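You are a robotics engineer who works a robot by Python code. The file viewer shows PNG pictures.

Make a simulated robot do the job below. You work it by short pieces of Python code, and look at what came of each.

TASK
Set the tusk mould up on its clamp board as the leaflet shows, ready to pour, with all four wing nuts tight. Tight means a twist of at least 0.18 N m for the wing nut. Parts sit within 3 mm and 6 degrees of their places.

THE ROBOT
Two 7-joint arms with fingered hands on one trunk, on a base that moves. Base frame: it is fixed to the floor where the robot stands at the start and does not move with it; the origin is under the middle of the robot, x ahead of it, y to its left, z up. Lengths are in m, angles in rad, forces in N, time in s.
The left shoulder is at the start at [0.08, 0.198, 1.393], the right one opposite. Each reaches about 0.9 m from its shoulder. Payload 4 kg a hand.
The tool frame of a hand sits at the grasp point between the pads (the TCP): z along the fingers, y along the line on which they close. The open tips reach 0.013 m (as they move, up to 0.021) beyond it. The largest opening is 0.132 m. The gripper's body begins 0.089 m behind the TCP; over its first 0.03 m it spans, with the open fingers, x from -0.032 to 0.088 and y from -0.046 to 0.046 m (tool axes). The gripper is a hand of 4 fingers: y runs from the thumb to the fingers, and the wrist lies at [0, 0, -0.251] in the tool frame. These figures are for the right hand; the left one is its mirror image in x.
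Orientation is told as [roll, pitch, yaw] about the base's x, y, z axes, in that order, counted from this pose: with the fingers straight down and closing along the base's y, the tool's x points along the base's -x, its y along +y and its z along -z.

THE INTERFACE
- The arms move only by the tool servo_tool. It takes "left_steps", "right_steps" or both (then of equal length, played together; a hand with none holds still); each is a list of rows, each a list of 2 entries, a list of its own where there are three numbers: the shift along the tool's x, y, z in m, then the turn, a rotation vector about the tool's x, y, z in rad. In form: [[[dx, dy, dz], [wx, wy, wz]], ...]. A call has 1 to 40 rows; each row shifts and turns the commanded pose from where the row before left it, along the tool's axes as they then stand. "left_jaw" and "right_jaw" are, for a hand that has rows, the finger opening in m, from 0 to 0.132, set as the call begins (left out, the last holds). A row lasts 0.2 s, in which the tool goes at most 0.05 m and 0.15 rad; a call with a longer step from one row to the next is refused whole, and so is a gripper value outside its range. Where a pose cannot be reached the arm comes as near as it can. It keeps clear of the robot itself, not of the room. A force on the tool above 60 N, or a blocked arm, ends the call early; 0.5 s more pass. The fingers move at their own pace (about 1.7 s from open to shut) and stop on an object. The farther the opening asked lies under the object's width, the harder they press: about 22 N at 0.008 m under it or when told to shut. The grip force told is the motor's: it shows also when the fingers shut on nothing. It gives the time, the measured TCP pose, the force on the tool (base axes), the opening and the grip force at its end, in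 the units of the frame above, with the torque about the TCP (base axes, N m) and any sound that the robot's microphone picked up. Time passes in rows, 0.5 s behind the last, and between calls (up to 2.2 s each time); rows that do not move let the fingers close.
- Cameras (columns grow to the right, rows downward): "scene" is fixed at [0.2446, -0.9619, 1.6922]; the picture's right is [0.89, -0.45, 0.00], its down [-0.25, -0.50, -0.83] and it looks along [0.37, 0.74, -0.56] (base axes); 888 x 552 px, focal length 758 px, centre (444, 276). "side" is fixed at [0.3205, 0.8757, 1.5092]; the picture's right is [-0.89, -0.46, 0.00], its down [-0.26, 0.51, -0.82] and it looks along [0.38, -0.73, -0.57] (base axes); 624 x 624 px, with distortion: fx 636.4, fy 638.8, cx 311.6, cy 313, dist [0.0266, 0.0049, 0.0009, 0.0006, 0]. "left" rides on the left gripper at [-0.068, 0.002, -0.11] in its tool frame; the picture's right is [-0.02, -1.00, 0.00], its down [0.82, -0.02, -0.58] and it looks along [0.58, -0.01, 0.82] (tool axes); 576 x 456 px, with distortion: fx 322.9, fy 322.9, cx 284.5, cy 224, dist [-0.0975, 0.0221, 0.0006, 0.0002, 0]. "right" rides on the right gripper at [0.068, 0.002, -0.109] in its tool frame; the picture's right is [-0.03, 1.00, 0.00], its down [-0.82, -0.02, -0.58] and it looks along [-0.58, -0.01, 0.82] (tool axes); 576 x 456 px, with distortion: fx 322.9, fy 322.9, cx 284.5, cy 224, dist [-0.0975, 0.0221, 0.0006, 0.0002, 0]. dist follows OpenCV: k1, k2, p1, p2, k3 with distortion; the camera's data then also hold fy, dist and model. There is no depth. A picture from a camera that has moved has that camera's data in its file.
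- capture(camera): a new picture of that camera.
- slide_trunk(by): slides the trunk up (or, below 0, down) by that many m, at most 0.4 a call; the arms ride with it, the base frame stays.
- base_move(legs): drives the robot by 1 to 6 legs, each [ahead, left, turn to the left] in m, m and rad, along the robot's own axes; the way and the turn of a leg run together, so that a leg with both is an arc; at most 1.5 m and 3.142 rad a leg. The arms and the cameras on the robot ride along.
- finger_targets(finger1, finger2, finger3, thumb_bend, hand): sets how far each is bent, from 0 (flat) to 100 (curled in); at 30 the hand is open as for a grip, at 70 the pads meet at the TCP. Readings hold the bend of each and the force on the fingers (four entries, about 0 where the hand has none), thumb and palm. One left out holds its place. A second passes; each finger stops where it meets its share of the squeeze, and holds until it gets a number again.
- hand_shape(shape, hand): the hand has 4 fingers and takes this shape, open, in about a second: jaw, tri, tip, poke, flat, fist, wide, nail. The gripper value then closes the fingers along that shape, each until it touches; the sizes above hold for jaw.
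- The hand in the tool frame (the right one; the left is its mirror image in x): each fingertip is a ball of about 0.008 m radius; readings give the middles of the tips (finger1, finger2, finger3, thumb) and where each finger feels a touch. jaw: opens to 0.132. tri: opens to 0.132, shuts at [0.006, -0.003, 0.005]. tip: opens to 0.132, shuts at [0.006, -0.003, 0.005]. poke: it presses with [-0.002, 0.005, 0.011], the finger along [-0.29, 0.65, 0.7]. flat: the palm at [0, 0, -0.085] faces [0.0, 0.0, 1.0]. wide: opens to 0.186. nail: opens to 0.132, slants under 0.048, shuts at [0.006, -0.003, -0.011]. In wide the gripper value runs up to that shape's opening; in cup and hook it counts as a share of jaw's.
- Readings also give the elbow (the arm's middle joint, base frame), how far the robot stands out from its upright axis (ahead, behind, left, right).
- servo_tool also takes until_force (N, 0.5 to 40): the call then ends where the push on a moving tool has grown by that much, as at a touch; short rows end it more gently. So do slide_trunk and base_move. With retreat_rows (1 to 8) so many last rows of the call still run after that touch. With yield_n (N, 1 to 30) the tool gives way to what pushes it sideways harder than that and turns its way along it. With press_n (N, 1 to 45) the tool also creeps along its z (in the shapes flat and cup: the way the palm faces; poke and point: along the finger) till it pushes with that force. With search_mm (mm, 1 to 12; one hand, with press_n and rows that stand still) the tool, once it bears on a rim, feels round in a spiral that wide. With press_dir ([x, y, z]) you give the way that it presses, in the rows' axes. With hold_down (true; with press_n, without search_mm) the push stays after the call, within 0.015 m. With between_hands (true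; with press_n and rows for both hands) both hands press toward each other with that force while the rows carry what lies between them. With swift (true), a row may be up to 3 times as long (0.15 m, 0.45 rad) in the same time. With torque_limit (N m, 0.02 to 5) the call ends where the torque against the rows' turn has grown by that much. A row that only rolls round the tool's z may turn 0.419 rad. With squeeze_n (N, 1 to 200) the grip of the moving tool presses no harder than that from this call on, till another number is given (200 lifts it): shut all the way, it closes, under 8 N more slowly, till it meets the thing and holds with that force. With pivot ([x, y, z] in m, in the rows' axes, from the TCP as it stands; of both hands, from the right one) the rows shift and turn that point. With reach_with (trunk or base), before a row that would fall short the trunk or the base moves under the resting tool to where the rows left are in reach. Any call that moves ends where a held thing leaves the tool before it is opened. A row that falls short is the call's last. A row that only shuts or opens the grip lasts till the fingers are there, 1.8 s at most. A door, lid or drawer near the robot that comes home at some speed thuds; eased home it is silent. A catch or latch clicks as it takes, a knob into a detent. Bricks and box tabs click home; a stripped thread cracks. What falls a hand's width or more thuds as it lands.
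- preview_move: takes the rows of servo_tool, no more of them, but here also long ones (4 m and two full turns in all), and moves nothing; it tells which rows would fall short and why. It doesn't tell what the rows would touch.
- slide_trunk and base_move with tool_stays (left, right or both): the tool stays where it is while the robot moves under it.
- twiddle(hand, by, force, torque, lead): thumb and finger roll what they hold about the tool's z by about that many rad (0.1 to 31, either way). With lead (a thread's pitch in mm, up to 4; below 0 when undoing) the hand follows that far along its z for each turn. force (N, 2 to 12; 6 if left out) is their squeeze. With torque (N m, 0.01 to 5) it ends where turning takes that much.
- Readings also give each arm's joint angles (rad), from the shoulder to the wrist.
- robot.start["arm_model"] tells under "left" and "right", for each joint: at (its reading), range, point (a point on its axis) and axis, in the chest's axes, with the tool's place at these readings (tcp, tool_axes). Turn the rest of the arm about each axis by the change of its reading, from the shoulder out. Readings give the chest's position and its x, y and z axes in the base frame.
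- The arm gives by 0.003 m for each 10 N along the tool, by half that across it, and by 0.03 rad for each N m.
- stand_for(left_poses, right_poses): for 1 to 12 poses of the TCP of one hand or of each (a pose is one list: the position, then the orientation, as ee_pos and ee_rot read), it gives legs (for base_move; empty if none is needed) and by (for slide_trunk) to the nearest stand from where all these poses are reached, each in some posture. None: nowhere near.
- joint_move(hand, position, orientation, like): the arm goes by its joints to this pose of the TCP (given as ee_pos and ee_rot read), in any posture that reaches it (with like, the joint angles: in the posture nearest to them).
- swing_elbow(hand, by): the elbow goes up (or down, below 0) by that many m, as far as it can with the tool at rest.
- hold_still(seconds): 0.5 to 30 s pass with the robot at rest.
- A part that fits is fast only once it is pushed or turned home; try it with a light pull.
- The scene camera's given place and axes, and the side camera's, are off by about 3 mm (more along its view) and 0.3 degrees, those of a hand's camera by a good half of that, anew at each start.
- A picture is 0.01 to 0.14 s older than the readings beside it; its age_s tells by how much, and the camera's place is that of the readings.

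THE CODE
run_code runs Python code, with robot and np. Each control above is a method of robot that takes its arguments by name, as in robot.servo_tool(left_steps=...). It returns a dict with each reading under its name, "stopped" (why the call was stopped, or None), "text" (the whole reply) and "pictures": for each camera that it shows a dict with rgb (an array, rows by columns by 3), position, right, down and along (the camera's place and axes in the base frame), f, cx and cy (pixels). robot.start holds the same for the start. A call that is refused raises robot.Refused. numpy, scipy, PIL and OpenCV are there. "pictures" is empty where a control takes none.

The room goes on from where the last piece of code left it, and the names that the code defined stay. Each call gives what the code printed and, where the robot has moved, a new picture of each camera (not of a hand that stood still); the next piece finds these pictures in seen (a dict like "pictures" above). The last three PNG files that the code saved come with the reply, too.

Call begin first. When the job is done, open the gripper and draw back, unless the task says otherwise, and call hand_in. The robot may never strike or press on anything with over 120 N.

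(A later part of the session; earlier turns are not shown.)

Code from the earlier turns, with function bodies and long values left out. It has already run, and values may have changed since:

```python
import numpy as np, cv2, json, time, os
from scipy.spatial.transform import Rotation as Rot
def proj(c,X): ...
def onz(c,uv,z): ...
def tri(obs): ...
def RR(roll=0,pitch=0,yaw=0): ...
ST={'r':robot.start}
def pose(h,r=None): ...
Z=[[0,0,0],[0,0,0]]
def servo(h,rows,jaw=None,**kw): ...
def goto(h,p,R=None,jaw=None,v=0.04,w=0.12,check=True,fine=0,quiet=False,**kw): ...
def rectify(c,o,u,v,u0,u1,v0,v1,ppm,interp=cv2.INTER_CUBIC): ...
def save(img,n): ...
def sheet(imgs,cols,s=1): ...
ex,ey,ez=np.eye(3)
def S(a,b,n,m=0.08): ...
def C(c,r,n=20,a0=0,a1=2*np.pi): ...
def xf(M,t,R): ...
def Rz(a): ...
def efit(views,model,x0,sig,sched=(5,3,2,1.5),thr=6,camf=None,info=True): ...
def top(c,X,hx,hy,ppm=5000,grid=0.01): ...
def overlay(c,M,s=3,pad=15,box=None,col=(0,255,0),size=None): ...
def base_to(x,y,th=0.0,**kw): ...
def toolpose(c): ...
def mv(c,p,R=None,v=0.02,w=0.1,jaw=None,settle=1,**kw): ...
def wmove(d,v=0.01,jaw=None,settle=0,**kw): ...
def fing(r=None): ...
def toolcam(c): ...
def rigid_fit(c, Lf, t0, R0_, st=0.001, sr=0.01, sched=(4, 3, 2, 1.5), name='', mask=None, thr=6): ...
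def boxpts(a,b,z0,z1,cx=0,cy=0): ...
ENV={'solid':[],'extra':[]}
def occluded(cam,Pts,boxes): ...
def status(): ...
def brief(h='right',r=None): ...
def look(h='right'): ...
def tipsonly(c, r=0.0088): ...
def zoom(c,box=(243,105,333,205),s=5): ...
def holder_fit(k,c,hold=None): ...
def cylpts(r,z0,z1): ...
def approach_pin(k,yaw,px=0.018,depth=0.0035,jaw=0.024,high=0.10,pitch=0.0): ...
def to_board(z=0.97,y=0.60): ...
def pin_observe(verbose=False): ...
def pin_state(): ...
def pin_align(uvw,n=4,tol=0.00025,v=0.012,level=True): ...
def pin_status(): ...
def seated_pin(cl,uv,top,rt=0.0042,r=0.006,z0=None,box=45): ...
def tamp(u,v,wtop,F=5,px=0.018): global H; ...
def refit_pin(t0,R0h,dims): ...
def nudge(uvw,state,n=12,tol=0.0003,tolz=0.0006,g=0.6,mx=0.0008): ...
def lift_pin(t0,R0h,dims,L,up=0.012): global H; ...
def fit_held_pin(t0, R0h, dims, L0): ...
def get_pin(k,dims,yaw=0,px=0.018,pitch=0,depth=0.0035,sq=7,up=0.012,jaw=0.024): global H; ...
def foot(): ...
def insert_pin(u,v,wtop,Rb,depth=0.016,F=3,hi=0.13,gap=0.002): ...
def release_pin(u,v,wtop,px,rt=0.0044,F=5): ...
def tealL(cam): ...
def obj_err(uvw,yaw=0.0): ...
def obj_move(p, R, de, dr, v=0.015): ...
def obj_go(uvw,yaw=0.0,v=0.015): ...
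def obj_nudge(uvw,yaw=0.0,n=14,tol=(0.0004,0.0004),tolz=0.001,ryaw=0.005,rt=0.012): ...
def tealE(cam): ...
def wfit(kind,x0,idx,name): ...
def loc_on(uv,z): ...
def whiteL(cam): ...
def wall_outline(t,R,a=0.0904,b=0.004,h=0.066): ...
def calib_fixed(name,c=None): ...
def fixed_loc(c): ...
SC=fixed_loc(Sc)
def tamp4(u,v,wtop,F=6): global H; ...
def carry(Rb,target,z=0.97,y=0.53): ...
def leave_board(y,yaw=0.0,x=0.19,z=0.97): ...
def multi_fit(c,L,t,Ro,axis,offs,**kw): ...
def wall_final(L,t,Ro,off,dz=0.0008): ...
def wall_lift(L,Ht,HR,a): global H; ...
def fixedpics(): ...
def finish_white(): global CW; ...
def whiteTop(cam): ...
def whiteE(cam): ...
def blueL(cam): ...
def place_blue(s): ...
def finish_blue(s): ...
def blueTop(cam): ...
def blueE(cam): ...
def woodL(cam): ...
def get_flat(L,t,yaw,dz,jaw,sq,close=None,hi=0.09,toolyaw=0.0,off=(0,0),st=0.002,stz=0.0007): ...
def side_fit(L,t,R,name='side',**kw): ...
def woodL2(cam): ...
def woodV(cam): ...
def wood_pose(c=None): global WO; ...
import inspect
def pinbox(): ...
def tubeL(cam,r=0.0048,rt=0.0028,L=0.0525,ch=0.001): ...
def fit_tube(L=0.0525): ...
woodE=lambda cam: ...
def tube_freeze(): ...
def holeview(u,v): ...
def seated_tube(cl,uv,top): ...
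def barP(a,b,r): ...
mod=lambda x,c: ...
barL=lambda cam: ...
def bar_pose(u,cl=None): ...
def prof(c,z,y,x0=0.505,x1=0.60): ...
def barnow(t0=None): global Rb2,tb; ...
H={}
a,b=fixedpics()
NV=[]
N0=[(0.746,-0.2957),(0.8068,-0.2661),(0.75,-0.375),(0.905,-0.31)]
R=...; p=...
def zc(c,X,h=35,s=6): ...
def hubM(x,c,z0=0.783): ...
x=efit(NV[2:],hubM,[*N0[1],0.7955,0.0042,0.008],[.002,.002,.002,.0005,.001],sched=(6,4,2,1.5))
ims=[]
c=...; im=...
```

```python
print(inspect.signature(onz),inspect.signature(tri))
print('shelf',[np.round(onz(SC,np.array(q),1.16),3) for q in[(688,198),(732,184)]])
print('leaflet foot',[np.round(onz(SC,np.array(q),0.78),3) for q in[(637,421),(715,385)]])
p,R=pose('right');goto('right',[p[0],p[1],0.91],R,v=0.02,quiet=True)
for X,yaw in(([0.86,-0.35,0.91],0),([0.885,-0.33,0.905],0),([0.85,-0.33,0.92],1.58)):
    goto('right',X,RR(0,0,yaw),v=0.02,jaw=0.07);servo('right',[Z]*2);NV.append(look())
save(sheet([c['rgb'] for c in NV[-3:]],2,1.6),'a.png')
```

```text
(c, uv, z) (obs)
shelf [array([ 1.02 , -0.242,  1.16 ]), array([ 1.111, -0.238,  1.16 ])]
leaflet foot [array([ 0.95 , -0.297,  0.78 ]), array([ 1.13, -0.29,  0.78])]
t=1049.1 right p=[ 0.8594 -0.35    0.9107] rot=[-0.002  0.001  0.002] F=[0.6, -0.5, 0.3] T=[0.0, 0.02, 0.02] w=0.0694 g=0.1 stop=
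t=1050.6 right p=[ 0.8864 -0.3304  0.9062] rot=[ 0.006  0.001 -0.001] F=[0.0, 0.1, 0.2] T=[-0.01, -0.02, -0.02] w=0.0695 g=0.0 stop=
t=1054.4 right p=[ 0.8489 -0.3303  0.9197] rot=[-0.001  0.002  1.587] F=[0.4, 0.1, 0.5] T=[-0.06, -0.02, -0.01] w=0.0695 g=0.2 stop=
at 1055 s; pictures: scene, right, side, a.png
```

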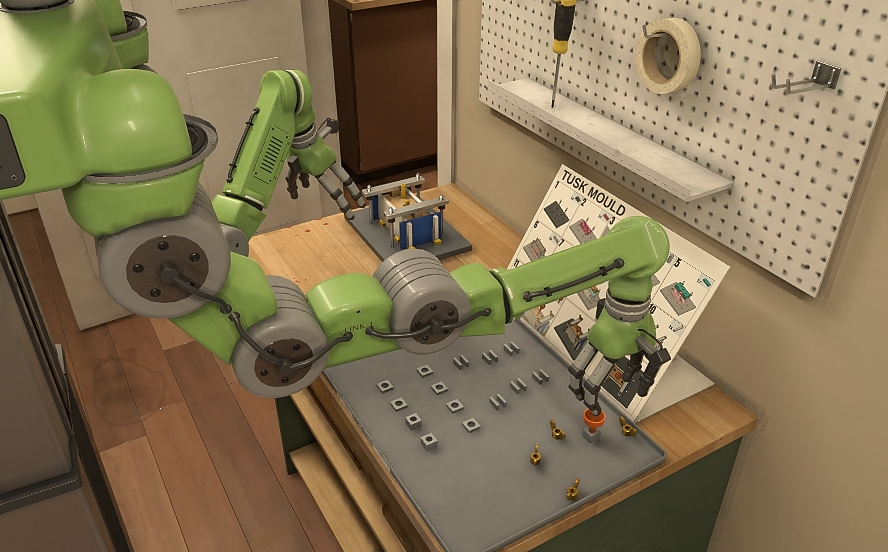

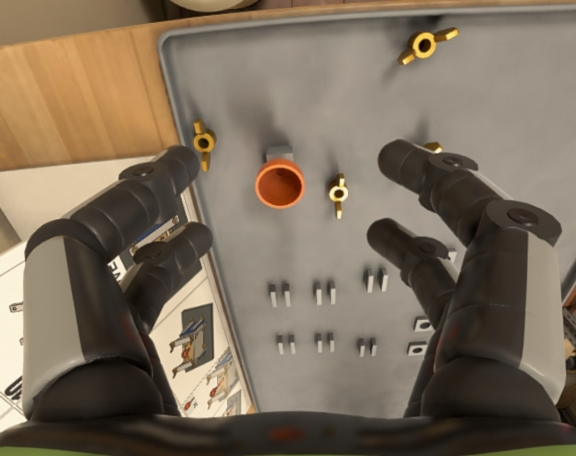

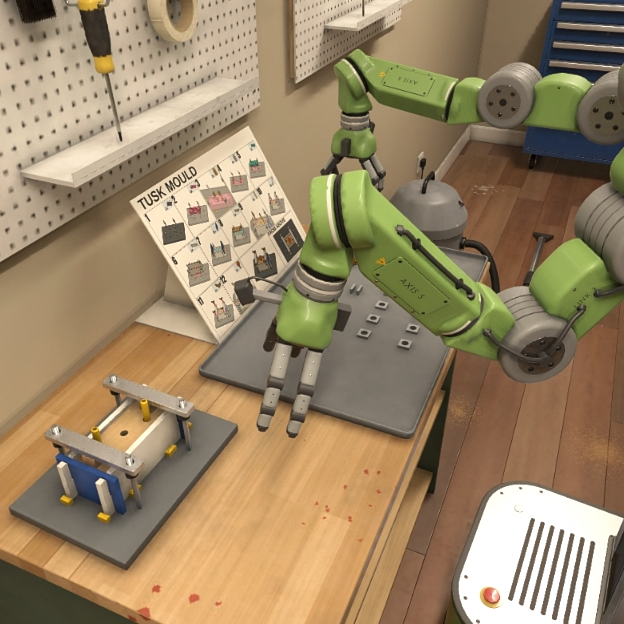

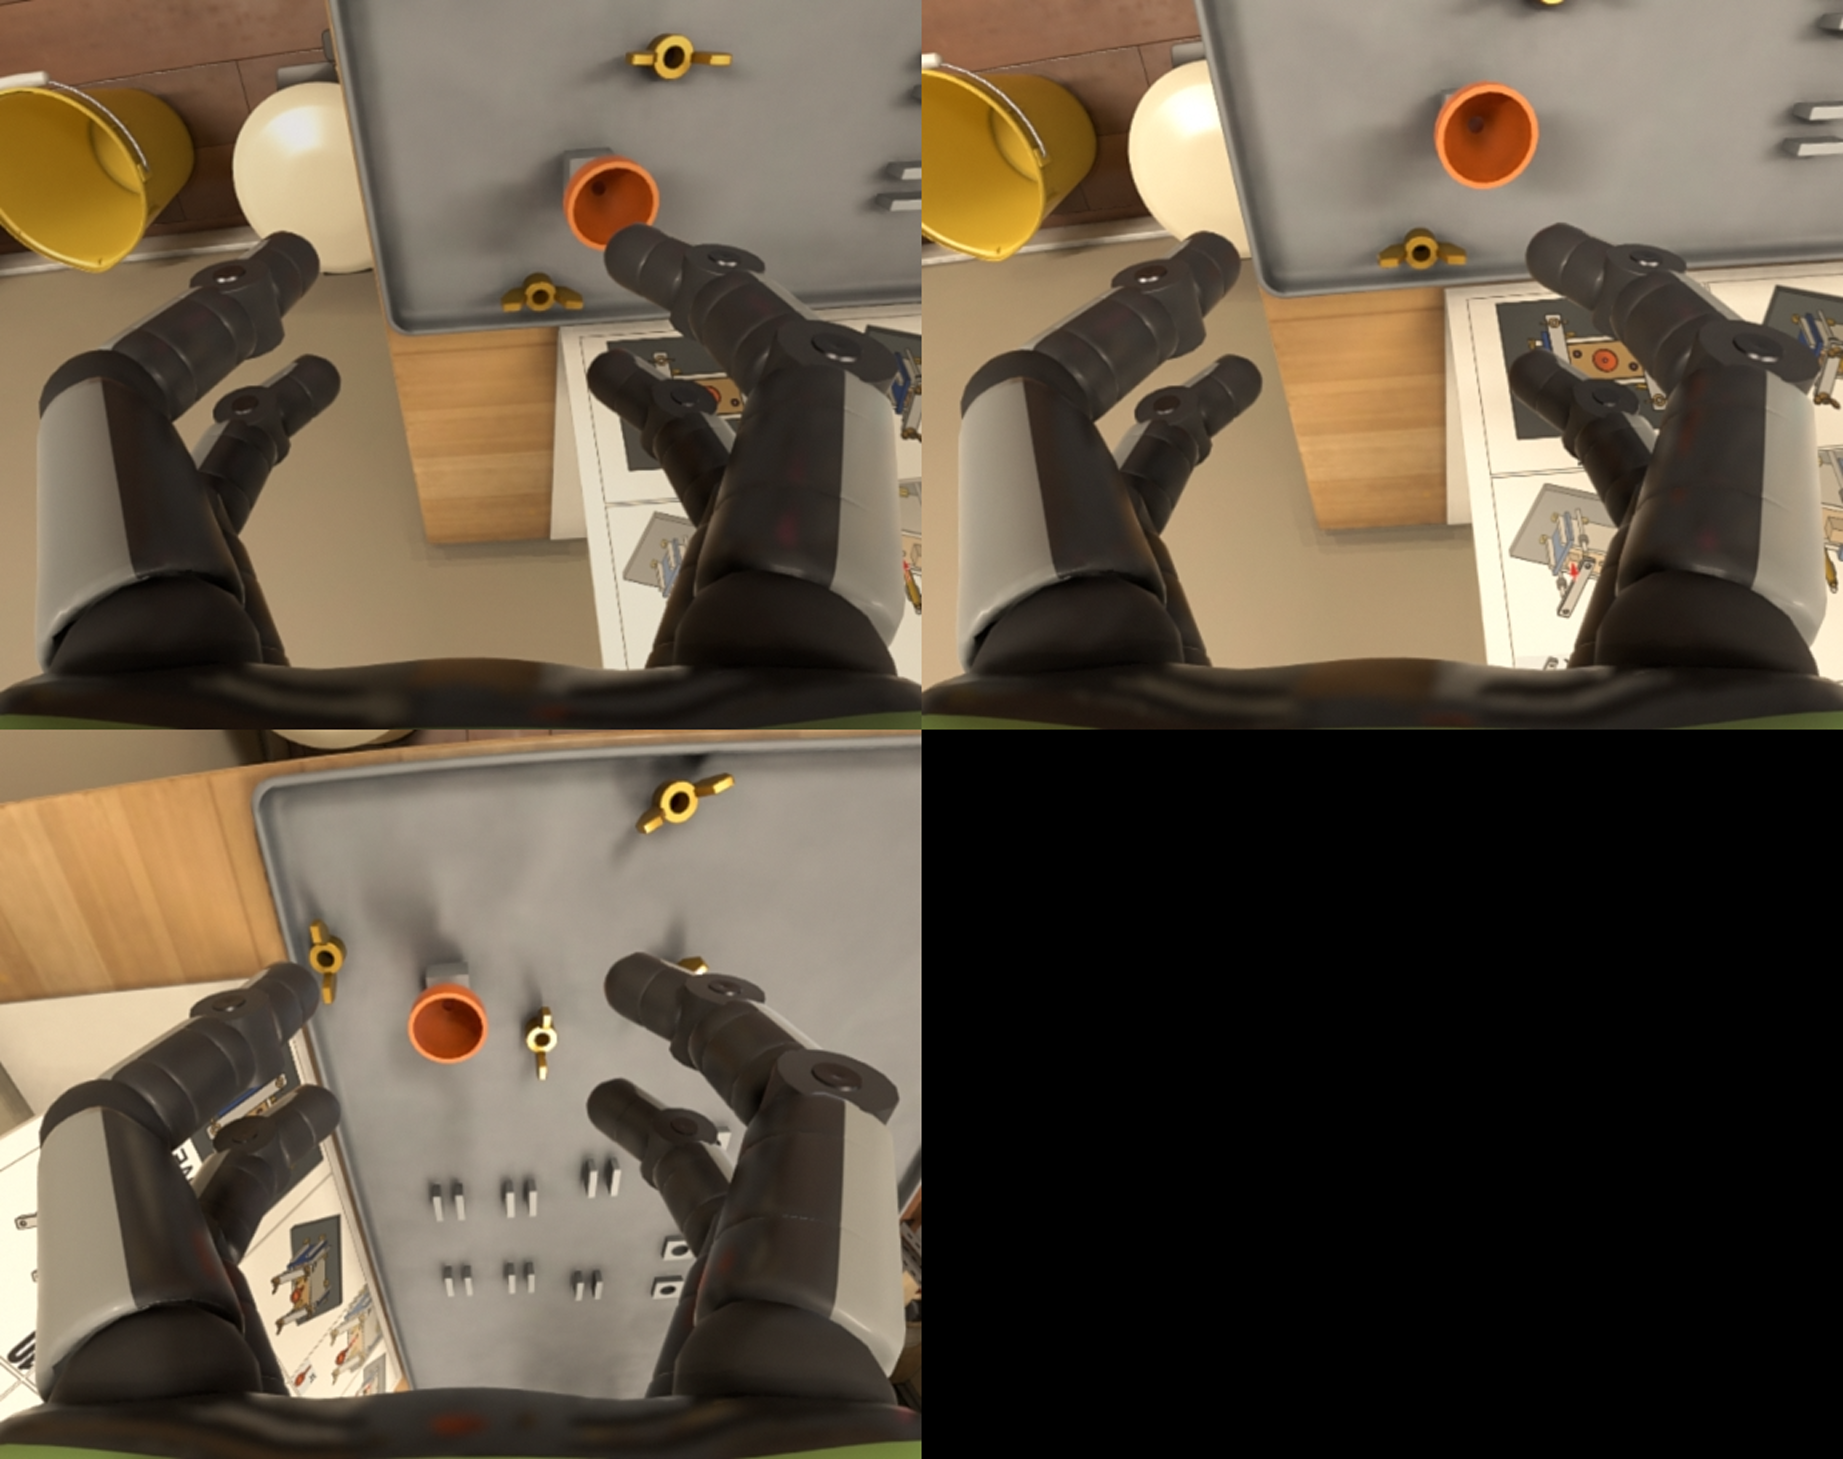

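```python
ND=np.array([0.0041,0.0075,0.013,0.0108,0.0090,0.0185,0.0098,0.002,0.0195,0.003])
def nutL(cam,D=None):
    # origin: middle of the hub's top; wings along x
    rb,rh,hh,r1,z1,r2,z2,th,r3,z3=ND if D is None else D
    an=np.arctan2(cam[1],cam[0]);M=[C((0,0,0),rb,20),C((0,0,0),rh,8,0.5,np.pi-0.5),C((0,0,0),rh,8,np.pi+0.5,2*np.pi-0.5)]
    if np.hypot(*cam[:2])>0.02: M.append(C((0,0,-hh+0.0004),rh,8,an-0.9,an+0.9))
    for s in(-1,1):
        for q in(-1,1): M.append(S((s*r1,q*th,z1),(s*r2,q*th,z2),4,0.15))
        M.append(S((s*r1,-th,z1),(s*r1,th,z1),2,0.3));M.append(S((s*r2,-th,z2),(s*r2,th,z2),2,0.3))
        q=np.sign(cam[1])
        if abs(cam[1])>0.03: M.append(S((s*r3,q*th,z3),(s*0.014,q*th,-0.0058),4,0.2));M.append(S((s*r3,q*th,z3),(s*r2,q*th,z2),2,0.25))
    M=np.vstack(M)
    return M[~occluded(cam,M[:,:3],[((min(s*0.009,s*0.018),-th*0.9,-0.004),(max(s*0.009,s*0.018),th*0.9,0.008)) for s in(-1,1)])]
def nutM(x,c,D=None):
    R=Rz(x[3]);t=np.array(x[:3]);return xf(nutL(R.T@(c['position']-t),D),t,R)
def vis(c,X,m=25):
    u,v=proj(c,np.array(X))[0];return m<u<576-m and m<v<400 and not c['mask'][int(v),int(u)]
print(np.round(onz(NV[1],np.array([[249,39]]).ravel(),0.796),4),np.round(onz(NV[1],np.array([121,68]),0.796),4),np.round(onz(NV[-2],np.array([312,158]),0.796),4))
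def wy(c,a,b): d=onz(c,np.array(a),0.805)-onz(c,np.array(b),0.805);return np.arctan2(d[1],d[0])
NUT=[np.r_[onz(NV[1],np.array([249,39]),0.796),wy(NV[1],(272,59),(223,20))],np.array([0.8063,-0.2662,0.796,1.58]),np.r_[onz(NV[1],np.array([121,68]),0.796),wy(NV[1],(137,95),(95,46))],np.r_[onz(NV[-2],np.array([312,158]),0.796),1.58]]
ims=[]
for k in range(4):
    V=[c for c in NV if vis(c,NUT[k][:3])]
    xs=[]
    for c in V:
        x=efit([c],nutM,NUT[k],[.002,.002,0,.1],sched=(5,3,2,1.5),info=False);xs.append(np.r_[x,ST['fit']['inl']])
    print(k,np.round(np.array(xs),4));NUT[k]=np.median(xs,0)[:4];c=V[-1];ims.append(overlay(c,nutM(xs[-1],c),size=450,pad=8))
save(sheet(ims,4),'a.png')
def funM(x,c): return np.vstack([C(x[:3],x[3],24),C(x[:3],x[4],24)])
FX=efit([NV[i] for i in(0,1,4,6,7)],funM,[0.851,-0.293,0.83,0.0145,0.0165],[.003,.003,.005,.002,.002],sched=(8,5,3,2,1.5))
save(sheet([overlay(NV[i],funM(FX,0),size=400,pad=30) for i in(0,1,2,3,4,6,7)],4),'b.png')
c=NV[-1];im=top(c,[0.85,-0.33,0.795],0.13,0.11,ppm=4000);save(im,'c.png')
```

```text
[ 0.7453 -0.2951  0.796 ] [ 0.7572 -0.3765  0.796 ] [ 0.913 -0.312  0.796]
Traceback (most recent call last):
  File "code114", line 26, in <module>
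    x=efit([c],nutM,NUT[k],[.002,.002,0,.1],sched=(5,3,2,1.5),info=False);xs.append(np.r_[x,ST['fit']['inl']])
  File "code17", line 52, in efit
    s=least_squares(res,z,loss='cauchy',diff_step=None,max_nfev=15);z=s.x;x=full(z)
  File "code17", line 51, in res
    return np.concatenate([((proj(cf(c,y),model(y,cf(c,y))[:,:3])-e)*n).sum(1)[w>0]*w[w>0]/max(0.3,sr/6) for c,(e,n,w) in zip(views,E)]+[z*0.5])
                             ~~~~~~~~~~~~~~~~~~~~~~~~~~~~~~~~~~~~^~
ValueError: operands could not be broadcast together with shapes (66,2) (65,2)
at 1055 s; pictures: none, as the robot has not moved
```

```python
def yawof(R): return np.arctan2(R[1,0],R[0,0])
def nutfit(c,x,st=0.002,stz=1e-5,sr=0.1,sched=(5,3,2,1.5),mask=None):
    t,R=rigid_fit(c,nutL,np.array(x[:3]),Rz(x[3]),st=np.array([st,st,stz]),sr=np.array([0,0,sr]),sched=sched,mask=mask)
    return np.r_[t,x[3]+Rot.from_matrix(R@Rz(-x[3])).as_rotvec()[2]]
ims=[]
for k in range(4):
    V=[c for c in NV if vis(c,NUT[k][:3])]
    xs=[]
    for c in V:
        x=nutfit(c,NUT[k]);xs.append(np.r_[x,ST['fit']['inl']])
    print(k,np.round(np.array(xs),4));NUT[k]=np.median(xs,0)[:4];c=V[-1];ims.append(overlay(c,ST['M'],size=450,pad=8))
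save(sheet(ims,4),'a.png')
def funM(x,c): return np.vstack([C(x[:3],x[3],24),C(x[:3],x[4],24)])
FX=efit([NV[i] for i in(0,1,4,6,7)],funM,[0.851,-0.293,0.83,0.0145,0.0165],[.003,.003,.005,.002,.002],sched=(8,5,3,2,1.5))
save(sheet([overlay(NV[i],funM(FX,0),size=400,pad=30) for i in(0,1,2,3,4,6,7)],4),'b.png')
c=NV[-1];im=top(c,[0.85,-0.33,0.795],0.13,0.11,ppm=4000);save(im,'c.png')
```

```text
0 [[ 0.7458 -0.296   0.796   0.8969  0.8   ]
 [ 0.7456 -0.295   0.796   0.9451  0.6912]
 [ 0.7471 -0.2956  0.796   0.9241  0.7463]
 [ 0.7462 -0.2953  0.796   0.9136  0.7838]
 [ 0.746  -0.2956  0.796   0.9214  0.6962]]
1 [[ 0.8062 -0.2665  0.796   1.5783  0.8387]
 [ 0.8058 -0.2656  0.796   1.5843  0.8125]
 [ 0.807  -0.2662  0.796   1.5865  0.675 ]
 [ 0.8061 -0.2661  0.796   1.5952  0.7375]
 [ 0.8062 -0.2662  0.796   1.5828  0.8   ]
 [ 0.8062 -0.2666  0.796   1.6182  0.8   ]
 [ 0.807  -0.2671  0.796   1.5869  0.8831]]
2 [[ 0.758  -0.3781  0.796   0.536   0.8354]
 [ 0.7577 -0.377   0.796   0.5369  0.8228]
 [ 0.7581 -0.3774  0.796   0.5429  0.7215]
 [ 0.7563 -0.3761  0.796   0.5434  0.5957]]
3 [[ 0.9122 -0.3118  0.796   1.6811  0.775 ]
 [ 0.9108 -0.3109  0.796   1.5984  0.6875]
 [ 0.9125 -0.3106  0.796   1.4862  0.5385]
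 [ 0.9125 -0.3114  0.796   1.4665  0.641 ]
 [ 0.9113 -0.3112  0.796   1.5441  0.7429]
 [ 0.9118 -0.3119  0.796   1.5944  0.8875]
 [ 0.9128 -0.3121  0.796   1.5982  0.85  ]
 [ 0.9128 -0.3125  0.796   1.5813  0.8542]]
  fit n=222 med=0.23 inl=0.77 [ 0.855  -0.2935  0.8325  0.0148  0.0148]
at 1055 s; pictures: a.png, b.png, c.png
```

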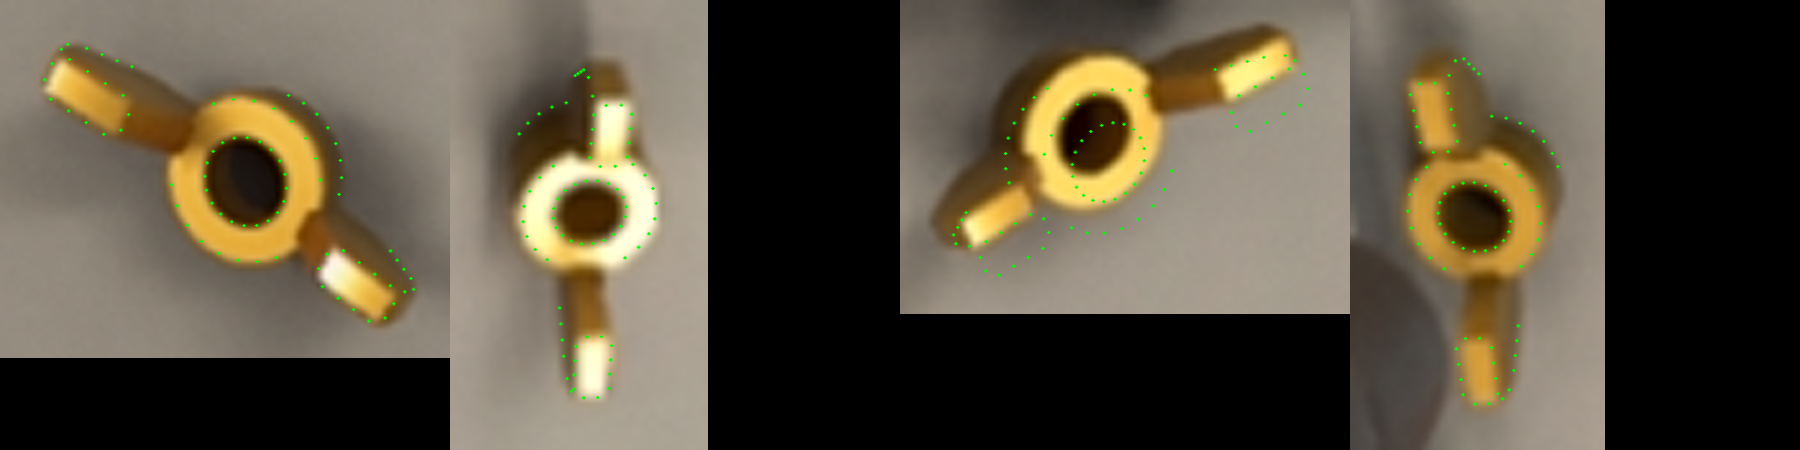

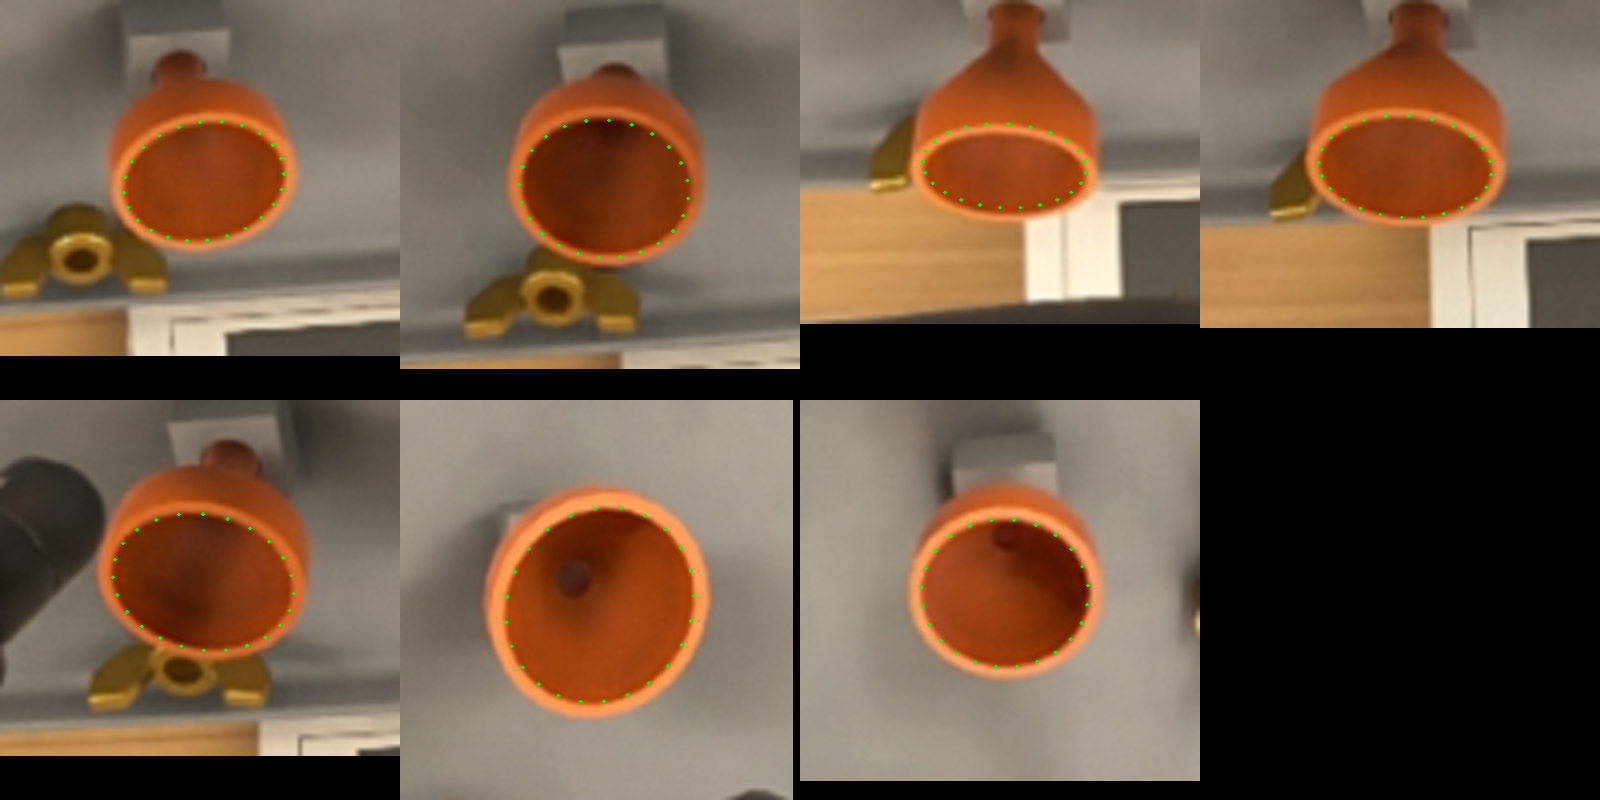

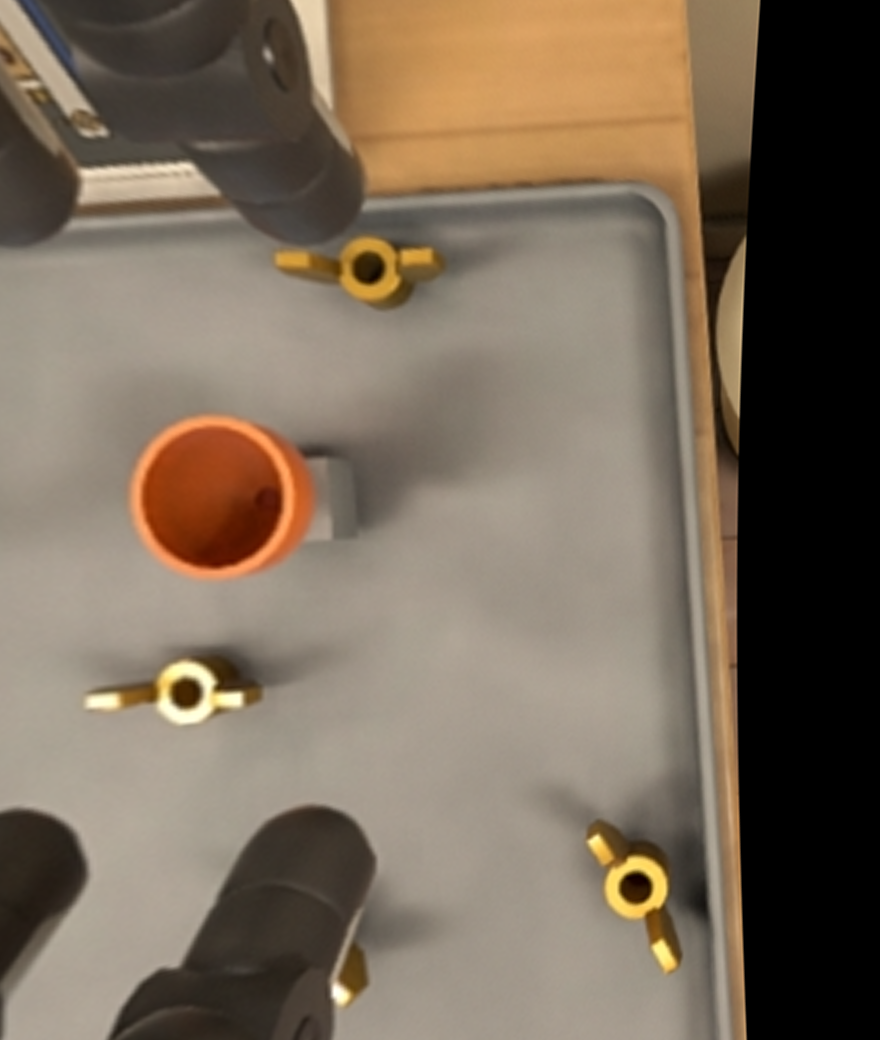

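```python
NB=(243,135,335,245)
def nut_approach(x,toolyaw,off=0.0,dz=0.0095,jaw=0.016,hi=0.93,lat=0.0):
    # off: the TCP's place along the wings, from the hub
    x=np.array(x,float);dy=toolyaw-x[3]
    Rt=lambda:RR(0,0,x[3]+dy);tp=lambda h:x[:3]+Rz(x[3])@[off,lat,h]
    p,R=pose('right')
    if hi:
        if p[2]<hi-0.01: goto('right',[p[0],p[1],hi],R,v=0.02,quiet=True)
        goto('right',[*tp(0)[:2],hi],Rt(),jaw=jaw,v=0.03,quiet=True)
    goto('right',tp(0.075),Rt(),jaw=jaw,v=0.02,quiet=True);servo('right',[Z]*3)
    c=look();x=nutfit(c,x,mask=tipsonly(c),sched=(6,4,2,1.5));print('  nut',x,'inl %.2f'%ST['fit']['inl'],ST['fit']['n'])
    mv(c,tp(0.03),Rt(),v=0.012)
    for h in(0.03,dz):
        if h==dz:
            r=mv(c,tp(dz),Rt(),v=0.004,until_force=2.5)
            if r['stopped']: print('STOPPED',r['stopped']);fing();return None
            servo('right',[Z])
        for i in range(6):
            c=look();x=nutfit(c,x,mask=tipsonly(c),stz=0.0003,sr=0.05);p,R=toolpose(c);e=tp(h)-p;er=Rot.from_matrix(R.T@Rt()).as_rotvec()
            if (np.abs(e).max()<(0.001 if h>dz else 0.0005) and np.abs(er).max()<0.02) or i==5: break
            servo('right',[[(R.T@e*0.6).tolist(),(er*0.6).tolist()],Z])
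        print('  nut in tool',np.round(R.T@(x[:3]-p)*1e3,1),np.round(er,3),'inl %.2f'%ST['fit']['inl'],i)
    ST['c']=c;ST['nx']=x;brief();return R.T@(x[:3]-p),R.T@Rz(x[3])
NUT[2]=np.array([0.758,-0.3775,0.796,0.54]);NUT[3]=np.array([0.9122,-0.3118,0.796,1.595])
res=nut_approach(NUT[0],NUT[0][3])
save(overlay(ST['c'],ST['M'],box=NB,s=7),'a.png')
```

```text
nut [ 0.7452 -0.2961  0.796   0.8892] inl 0.88 65
  nut in tool [ 0.1  0.3 29.8] [ 0.004  0.002 -0.012] inl 0.82 1
  nut in tool [-0.5 -0.1  9.9] [-0.009 -0.     0.007] inl 0.72 4
t=1065.0 right p=[ 0.7443 -0.298   0.8091] rot=[-0.01   0.001  0.927] F=[0.0, 0.0, 0.2] T=[0.03, 0.02, -0.01] w=0.017 g=0.0 stop=
at 1065 s; pictures: scene, right, side, a.png
```

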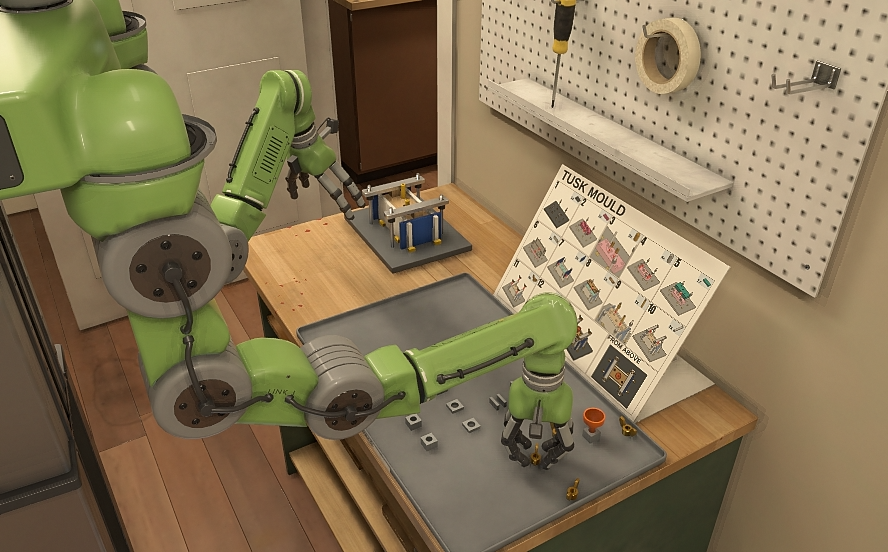

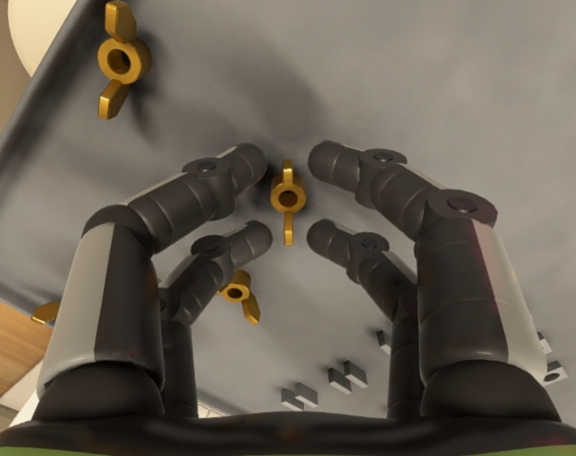

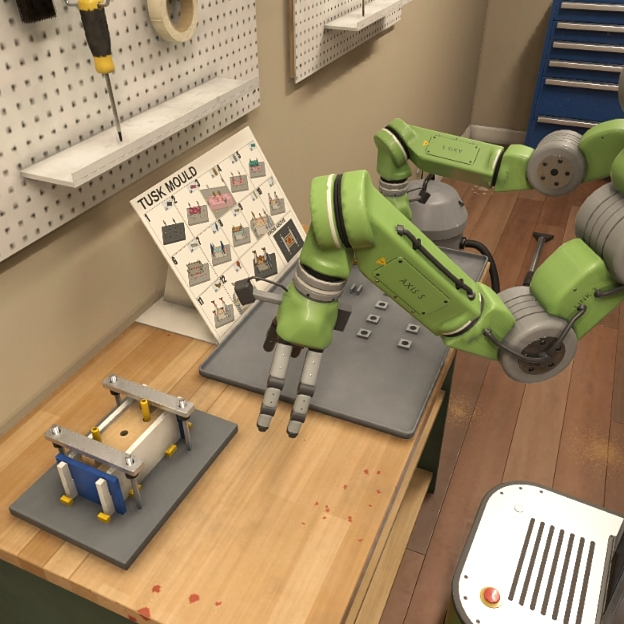

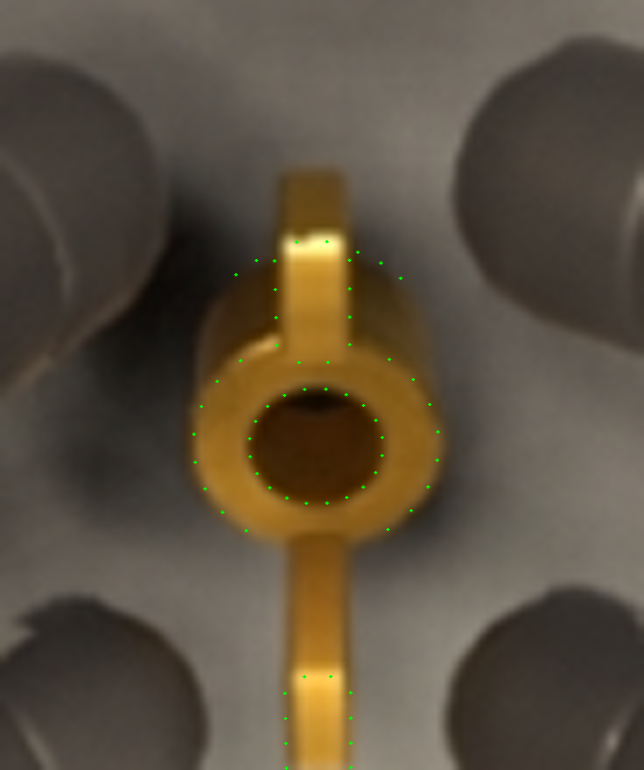

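```python
cl0=ST['c'];cl0['mask']=tipsonly(cl0);WV=[cl0]
wmove([0,0,0.035],v=0.008,settle=2,jaw=0.04);p0,_=pose('right')
for yaw in(0.92,0.1,-0.65,-1.4,-2.2):
    goto('right',p0,RR(0,0,yaw),w=0.12,quiet=True);servo('right',[Z]*2);c=look();c['mask']=tipsonly(c);WV.append(c)
goto('right',p0,RR(0,0,-0.65),w=0.14,quiet=True);goto('right',p0,RR(0,0,0.92),w=0.14)
def nut_pts(D,cam):
    rb,rh,hh,r1,z1,r2,z2,th,r3,z3=D
    an=np.arctan2(cam[1],cam[0]);M=[C((0,0,0),rb,20),C((0,0,0),rh,8,0.5,np.pi-0.5),C((0,0,0),rh,8,np.pi+0.5,2*np.pi-0.5)]
    M.append(C((0,0,-hh+0.0004),rh,8,an-0.9,an+0.9))
    for s in(-1,1):
        for q in(-1,1): M.append(S((s*r1,q*th,z1),(s*r2,q*th,z2),4,0.15))
        M.append(S((s*r1,-th,z1),(s*r1,th,z1),2,0.3));M.append(S((s*r2,-th,z2),(s*r2,th,z2),2,0.3))
        q=np.sign(cam[1])
        if abs(cam[1])>0.03: M.append(S((s*r3,q*th,z3),(s*0.014,q*th,-0.0058),4,0.2));M.append(S((s*r3,q*th,z3),(s*r2,q*th,z2),2,0.25))
    return np.vstack(M)
WO_=[((min(s*0.009,s*0.018),-0.0018,-0.004),(max(s*0.009,s*0.018),0.0018,0.008)) for s in(-1,1)]
x0=np.array([0.7455,-0.296,0.796,0.92])
for i,c in enumerate(WV):
    c['k']=i;c['cam']=Rz(-x0[3])@(c['position']-x0[:3]);c['keep']=~occluded(c['cam'],nut_pts(ND,c['cam'])[:,:3],WO_)
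def mod(x,c):
    k=c['k'];return xf(nut_pts(x[4:14],c['cam'])[c['keep']],x[:3]+x[14+3*k:17+3*k],Rz(x[3]))
x=efit(WV,mod,np.r_[x0,ND,np.zeros(3*len(WV))],np.r_[.002,.002,.002,.05,np.ones(10)*0.0005,np.ones(3*len(WV))*0.00015],sched=(5,3,2,1.5),info=False)
print(ST['fit'],x[:4],np.round(x[4:14]*1e3,2),np.round(x[14:].reshape(-1,3)*1e3,2))
save(sheet([overlay(c,mod(x,c),size=500,pad=8) for c in WV],3),'a.png')
```

```text
t=1083.1 right p=[ 0.7483 -0.3002  0.8442] rot=[ 0.002 -0.006  0.924] F=[0.2, 0.0, -0.3] T=[0.01, -0.01, -0.03] w=0.0406 g=0.0 stop=
{'n': np.int64(435), 'med': np.float64(0.1494910643046495), 'inl': np.float64(0.871264367816092)} [ 0.7459 -0.2958  0.7954  0.9184] [ 4.19  7.69 12.43 11.03  8.77 18.78  9.08  1.67 19.85  1.52] [[-0.03 -0.43 -0.04]
 [ 1.23 -0.2  -0.07]
 [ 0.05  0.15 -0.04]
 [ 0.1   0.02  0.7 ]
 [-0.66 -0.01  0.12]
 [-0.06  0.36 -0.07]]
at 1083 s; pictures: scene, right, side, a.png
```

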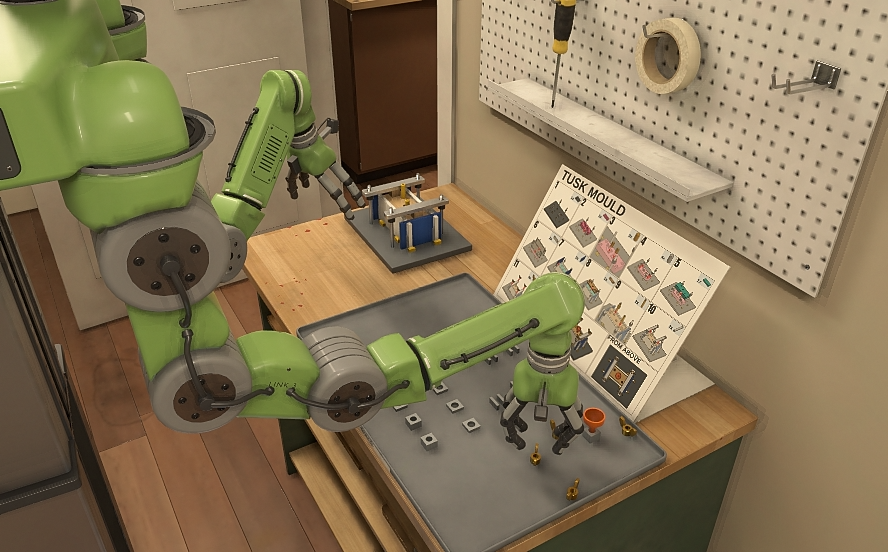

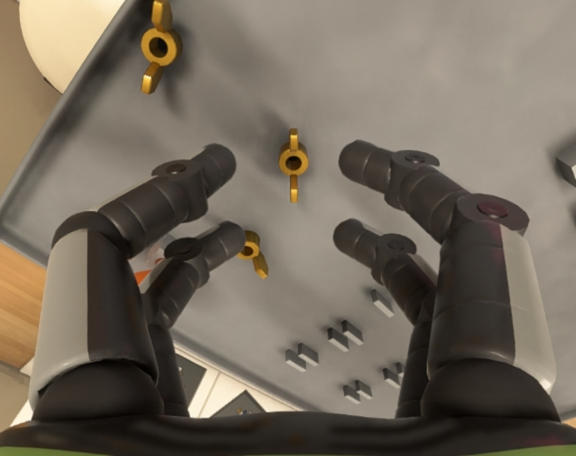

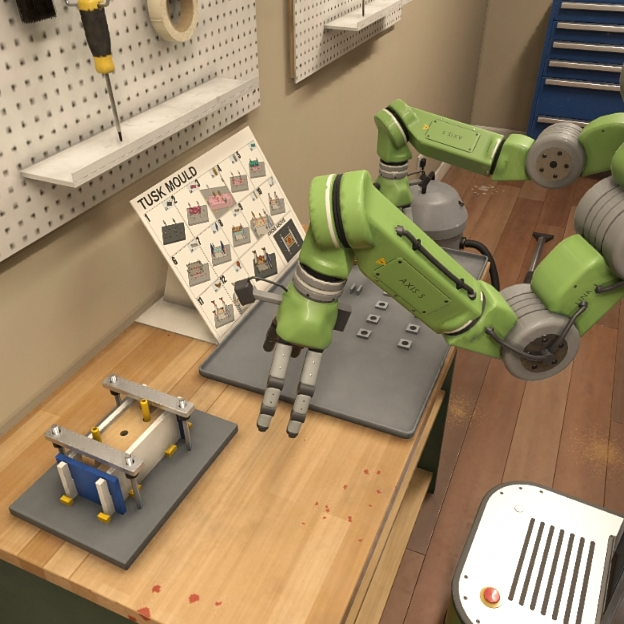

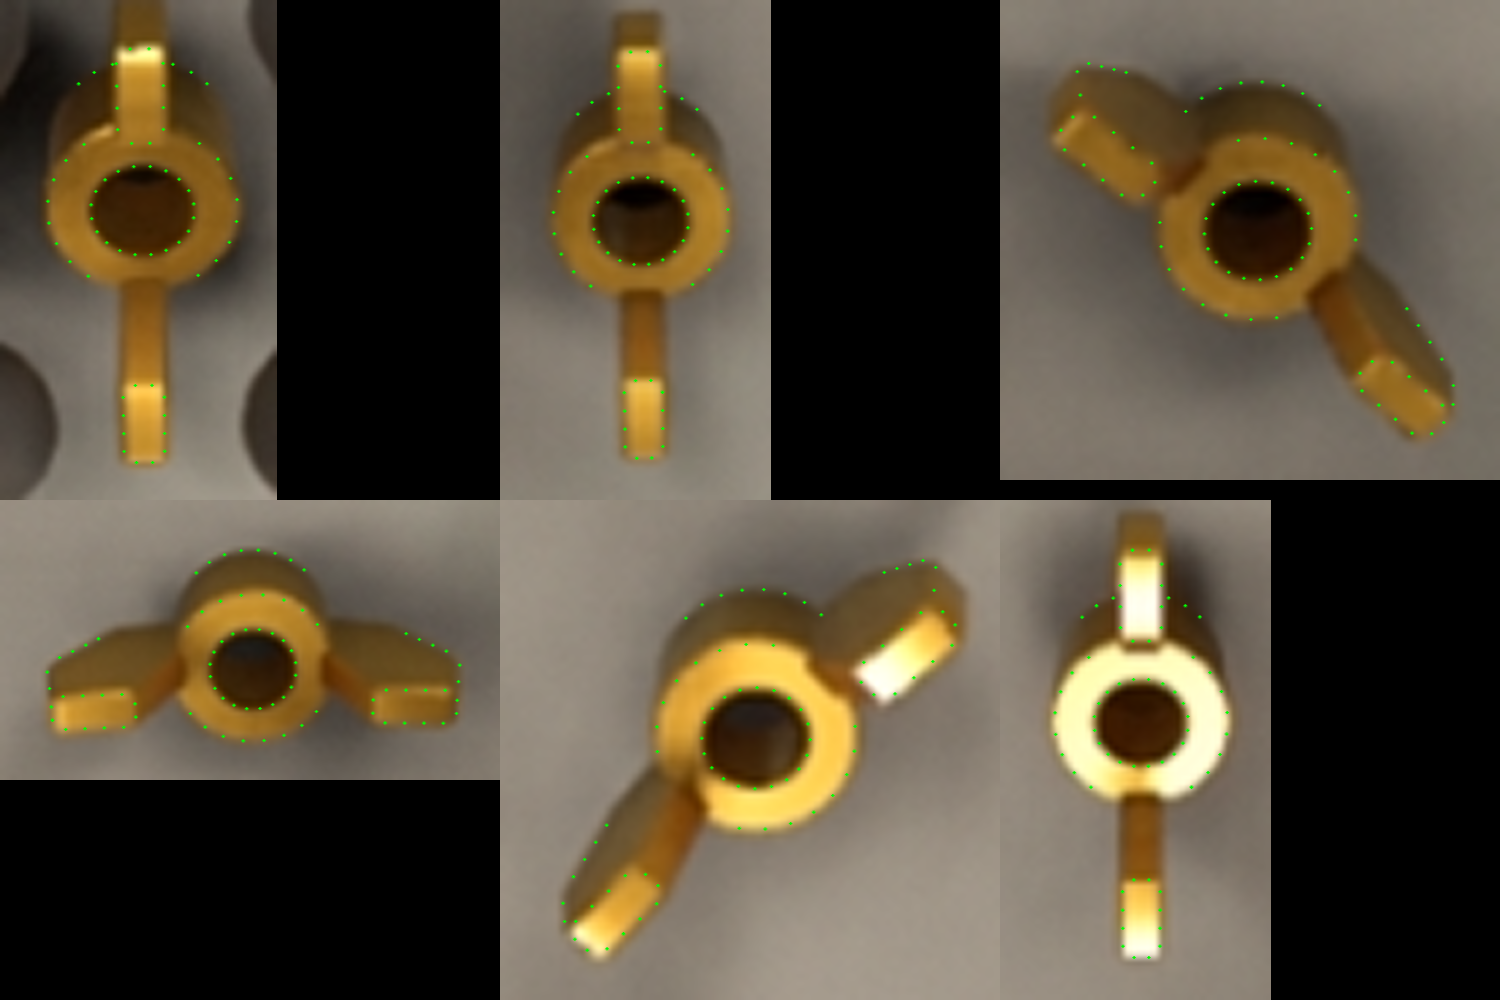

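```python
ND=x[4:14].copy();NUT[0]=x[:4].copy();print(p0)
for c in WV: print(np.round(toolpose(c)[0],4))
def roll(a,step=0.15,**kw):
    n=int(np.ceil(abs(a)/step));return servo('right',[[[0,0,0],[0,0,a/n]]]*n,**kw)
print('pure rolls');brief();print(ST['r']['right_joint angles'])
for a in(1.5,1.5,-1.5,-1.5):
    roll(a);servo('right',[Z]);c=look();c['mask']=tipsonly(c);xx=nutfit(c,NUT[0],sched=(8,5,3,2,1.5));p,R=toolpose(c)
    print(np.round(p,4),'tcp-nut',np.round((p-xx[:3])*1e3,1),ST['r']['right_ee_rot'],ST['r']['right_joint angles'])
```

```text
[ 0.746  -0.2987  0.8431]
[ 0.7442 -0.2981  0.8086]
[ 0.7461 -0.2979  0.8432]
[ 0.7448 -0.2981  0.8436]
[ 0.7461 -0.298   0.8436]
[ 0.7447 -0.2985  0.8437]
[ 0.7456 -0.2981  0.8437]
pure rolls
t=1083.1 right p=[ 0.7483 -0.3002  0.8442] rot=[ 0.002 -0.006  0.924] F=[0.2, 0.0, -0.3] T=[0.01, -0.01, -0.03] w=0.0406 g=0.0 stop=
[-0.007, 0.023, 0.881, 0.819, 2.416, 2.129, -0.086]
[ 0.7481 -0.2998  0.8438] tcp-nut [ 1.1 -3.2 48.4] [0.004, -0.002, -0.58] [-0.009, 0.094, 0.679, 1.009, 2.353, 2.224, 1.367]
[ 0.7472 -0.2989  0.844 ] tcp-nut [ 1.2 -2.5 48.5] [0.0, 0.006, -2.081] [-0.009, 0.18, 0.478, 1.171, 2.302, 2.304, 2.812]
[ 0.7467 -0.2992  0.8439] tcp-nut [ 1.  -3.3 48.5] [0.002, 0.003, -0.579] [-0.009, 0.11, 0.651, 1.018, 2.353, 2.224, 1.363]
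[ 0.7474 -0.2995  0.8435] tcp-nut [ 1.4 -3.5 48. ] [0.002, -0.011, 0.923] [-0.005, 0.047, 0.808, 0.878, 2.405, 2.147, -0.096]
at 1094 s; pictures: scene, side
```

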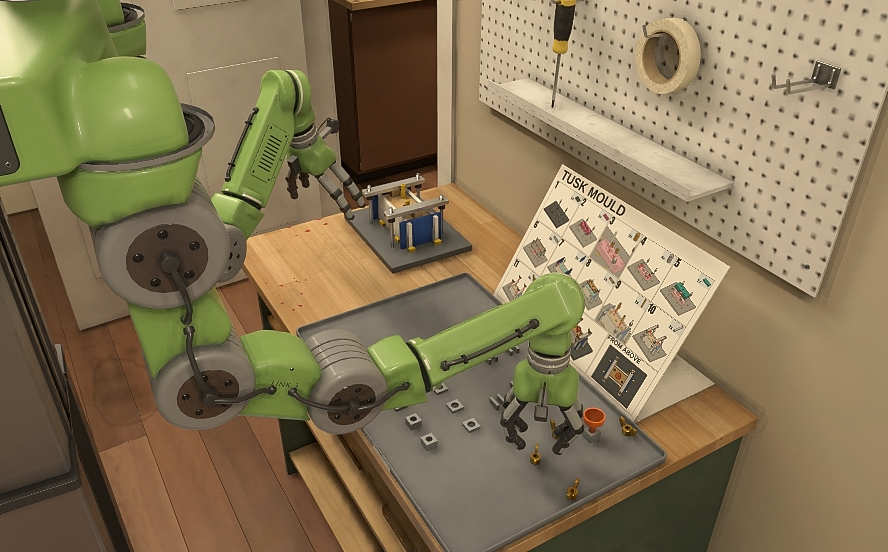

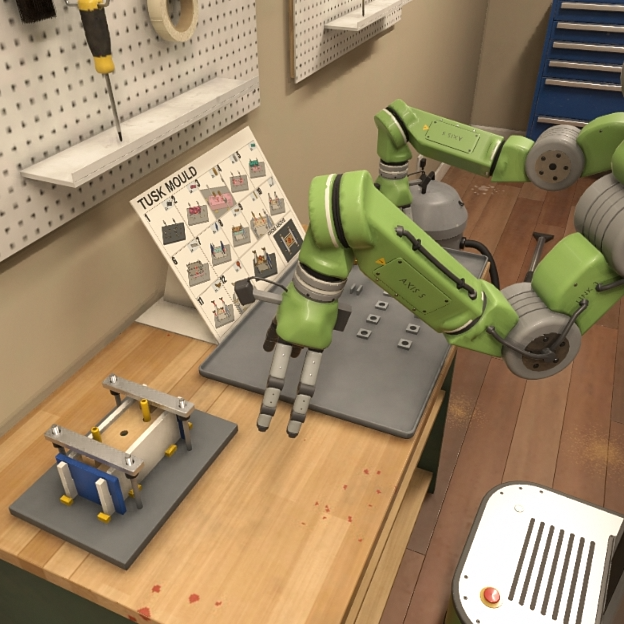

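```python
src=inspect.getsource(nut_approach).replace('stz=0.0003,','').replace('dz=0.0095','dz=0.009');exec(src)
for k in range(4): NUT[k][2]=0.7957
def nut_hold(res,sq=14):
    global H
    c0=ST['c'];servo('right',[Z],0.0,squeeze_n=sq);servo('right',[Z,Z]);brief();fing();c1=look()
    wmove([0,0,0.006],v=0.002);wmove([0,0,0.05],v=0.012,settle=2);c=look();fing()
    H=dict(L=nutL,mask=tipsonly(c,0.0078),pts=boxpts(0.02,0.008,-0.013,0.009),st=np.array([0.0003,0.0003,0.00002]),sr=np.array([0.004,0.002,0.004]),sched=(2,1.5))
    cc=toolcam(c);H['t'],H['R']=rigid_fit(cc,nutL,res[0],res[1],st=np.array([.001,.001,.0002]),sr=np.array([0.04,0.02,0.04]),name='held',mask=H['mask'],sched=(5,3,2,1.5),thr=4)
    print('  held',np.round(H['t']*1e3,2),'axis',np.round(H['R'][:,2],3),'wing',np.round(H['R'][:,0],3))
    return sheet([zoom(c0,NB,5),zoom(c1,NB,5),overlay(cc,ST['M'],box=NB,s=5)],3)
NB=(243,140,335,255)
res=nut_approach(NUT[0],NUT[0][3],hi=None)
if res: save(nut_hold(res),'a.png')
```

```text
nut [ 0.7469 -0.2963  0.7957  0.9159] inl 0.92 66
  nut in tool [ 0.1 -0.6 29.9] [ 0.002 -0.     0.008] inl 0.88 0
  nut in tool [ 0.2 -0.3  8.7] [ 0.005 -0.003 -0.007] inl 0.85 2
t=1100.0 right p=[ 0.7465 -0.295   0.8044] rot=[0.005 0.003 0.907] F=[-0.3, -0.1, 0.4] T=[0.05, -0.02, -0.02] w=0.0151 g=0.1 stop=
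t=1101.7 right p=[ 0.745  -0.2957  0.8048] rot=[0.005 0.003 0.907] F=[-0.33, 0.36, -0.28] T=[0.02, 0.03, -0.01] w=0.0003 g=13.5 stop=
   fingers [13.3, 13.0, 12.8, 0.1, 13.6, 0.1] [[17.3, 7.7, 5.0], [-17.3, 7.0, 4.9], [-17.7, -8.3, 4.6], [17.9, -7.2, 4.4]]
   fingers [13.3, 13.0, 12.8, 0.0, 13.5, 0.0] [[17.3, 7.7, 5.0], [-17.3, 7.0, 4.9], [-17.7, -8.3, 4.6], [17.9, -7.2, 4.4]]
  held n=44 med=0.19 inl=0.86 d(mm)=[ 0.89  0.41 -1.93] r(mrad)=[ 9.7 18.7 39.3]
  held [1.13 0.16 6.74] axis [-0.016  0.014 -1.   ] wing [-0.999 -0.032  0.015]
at 1104 s; pictures: scene, right, side, a.png
```

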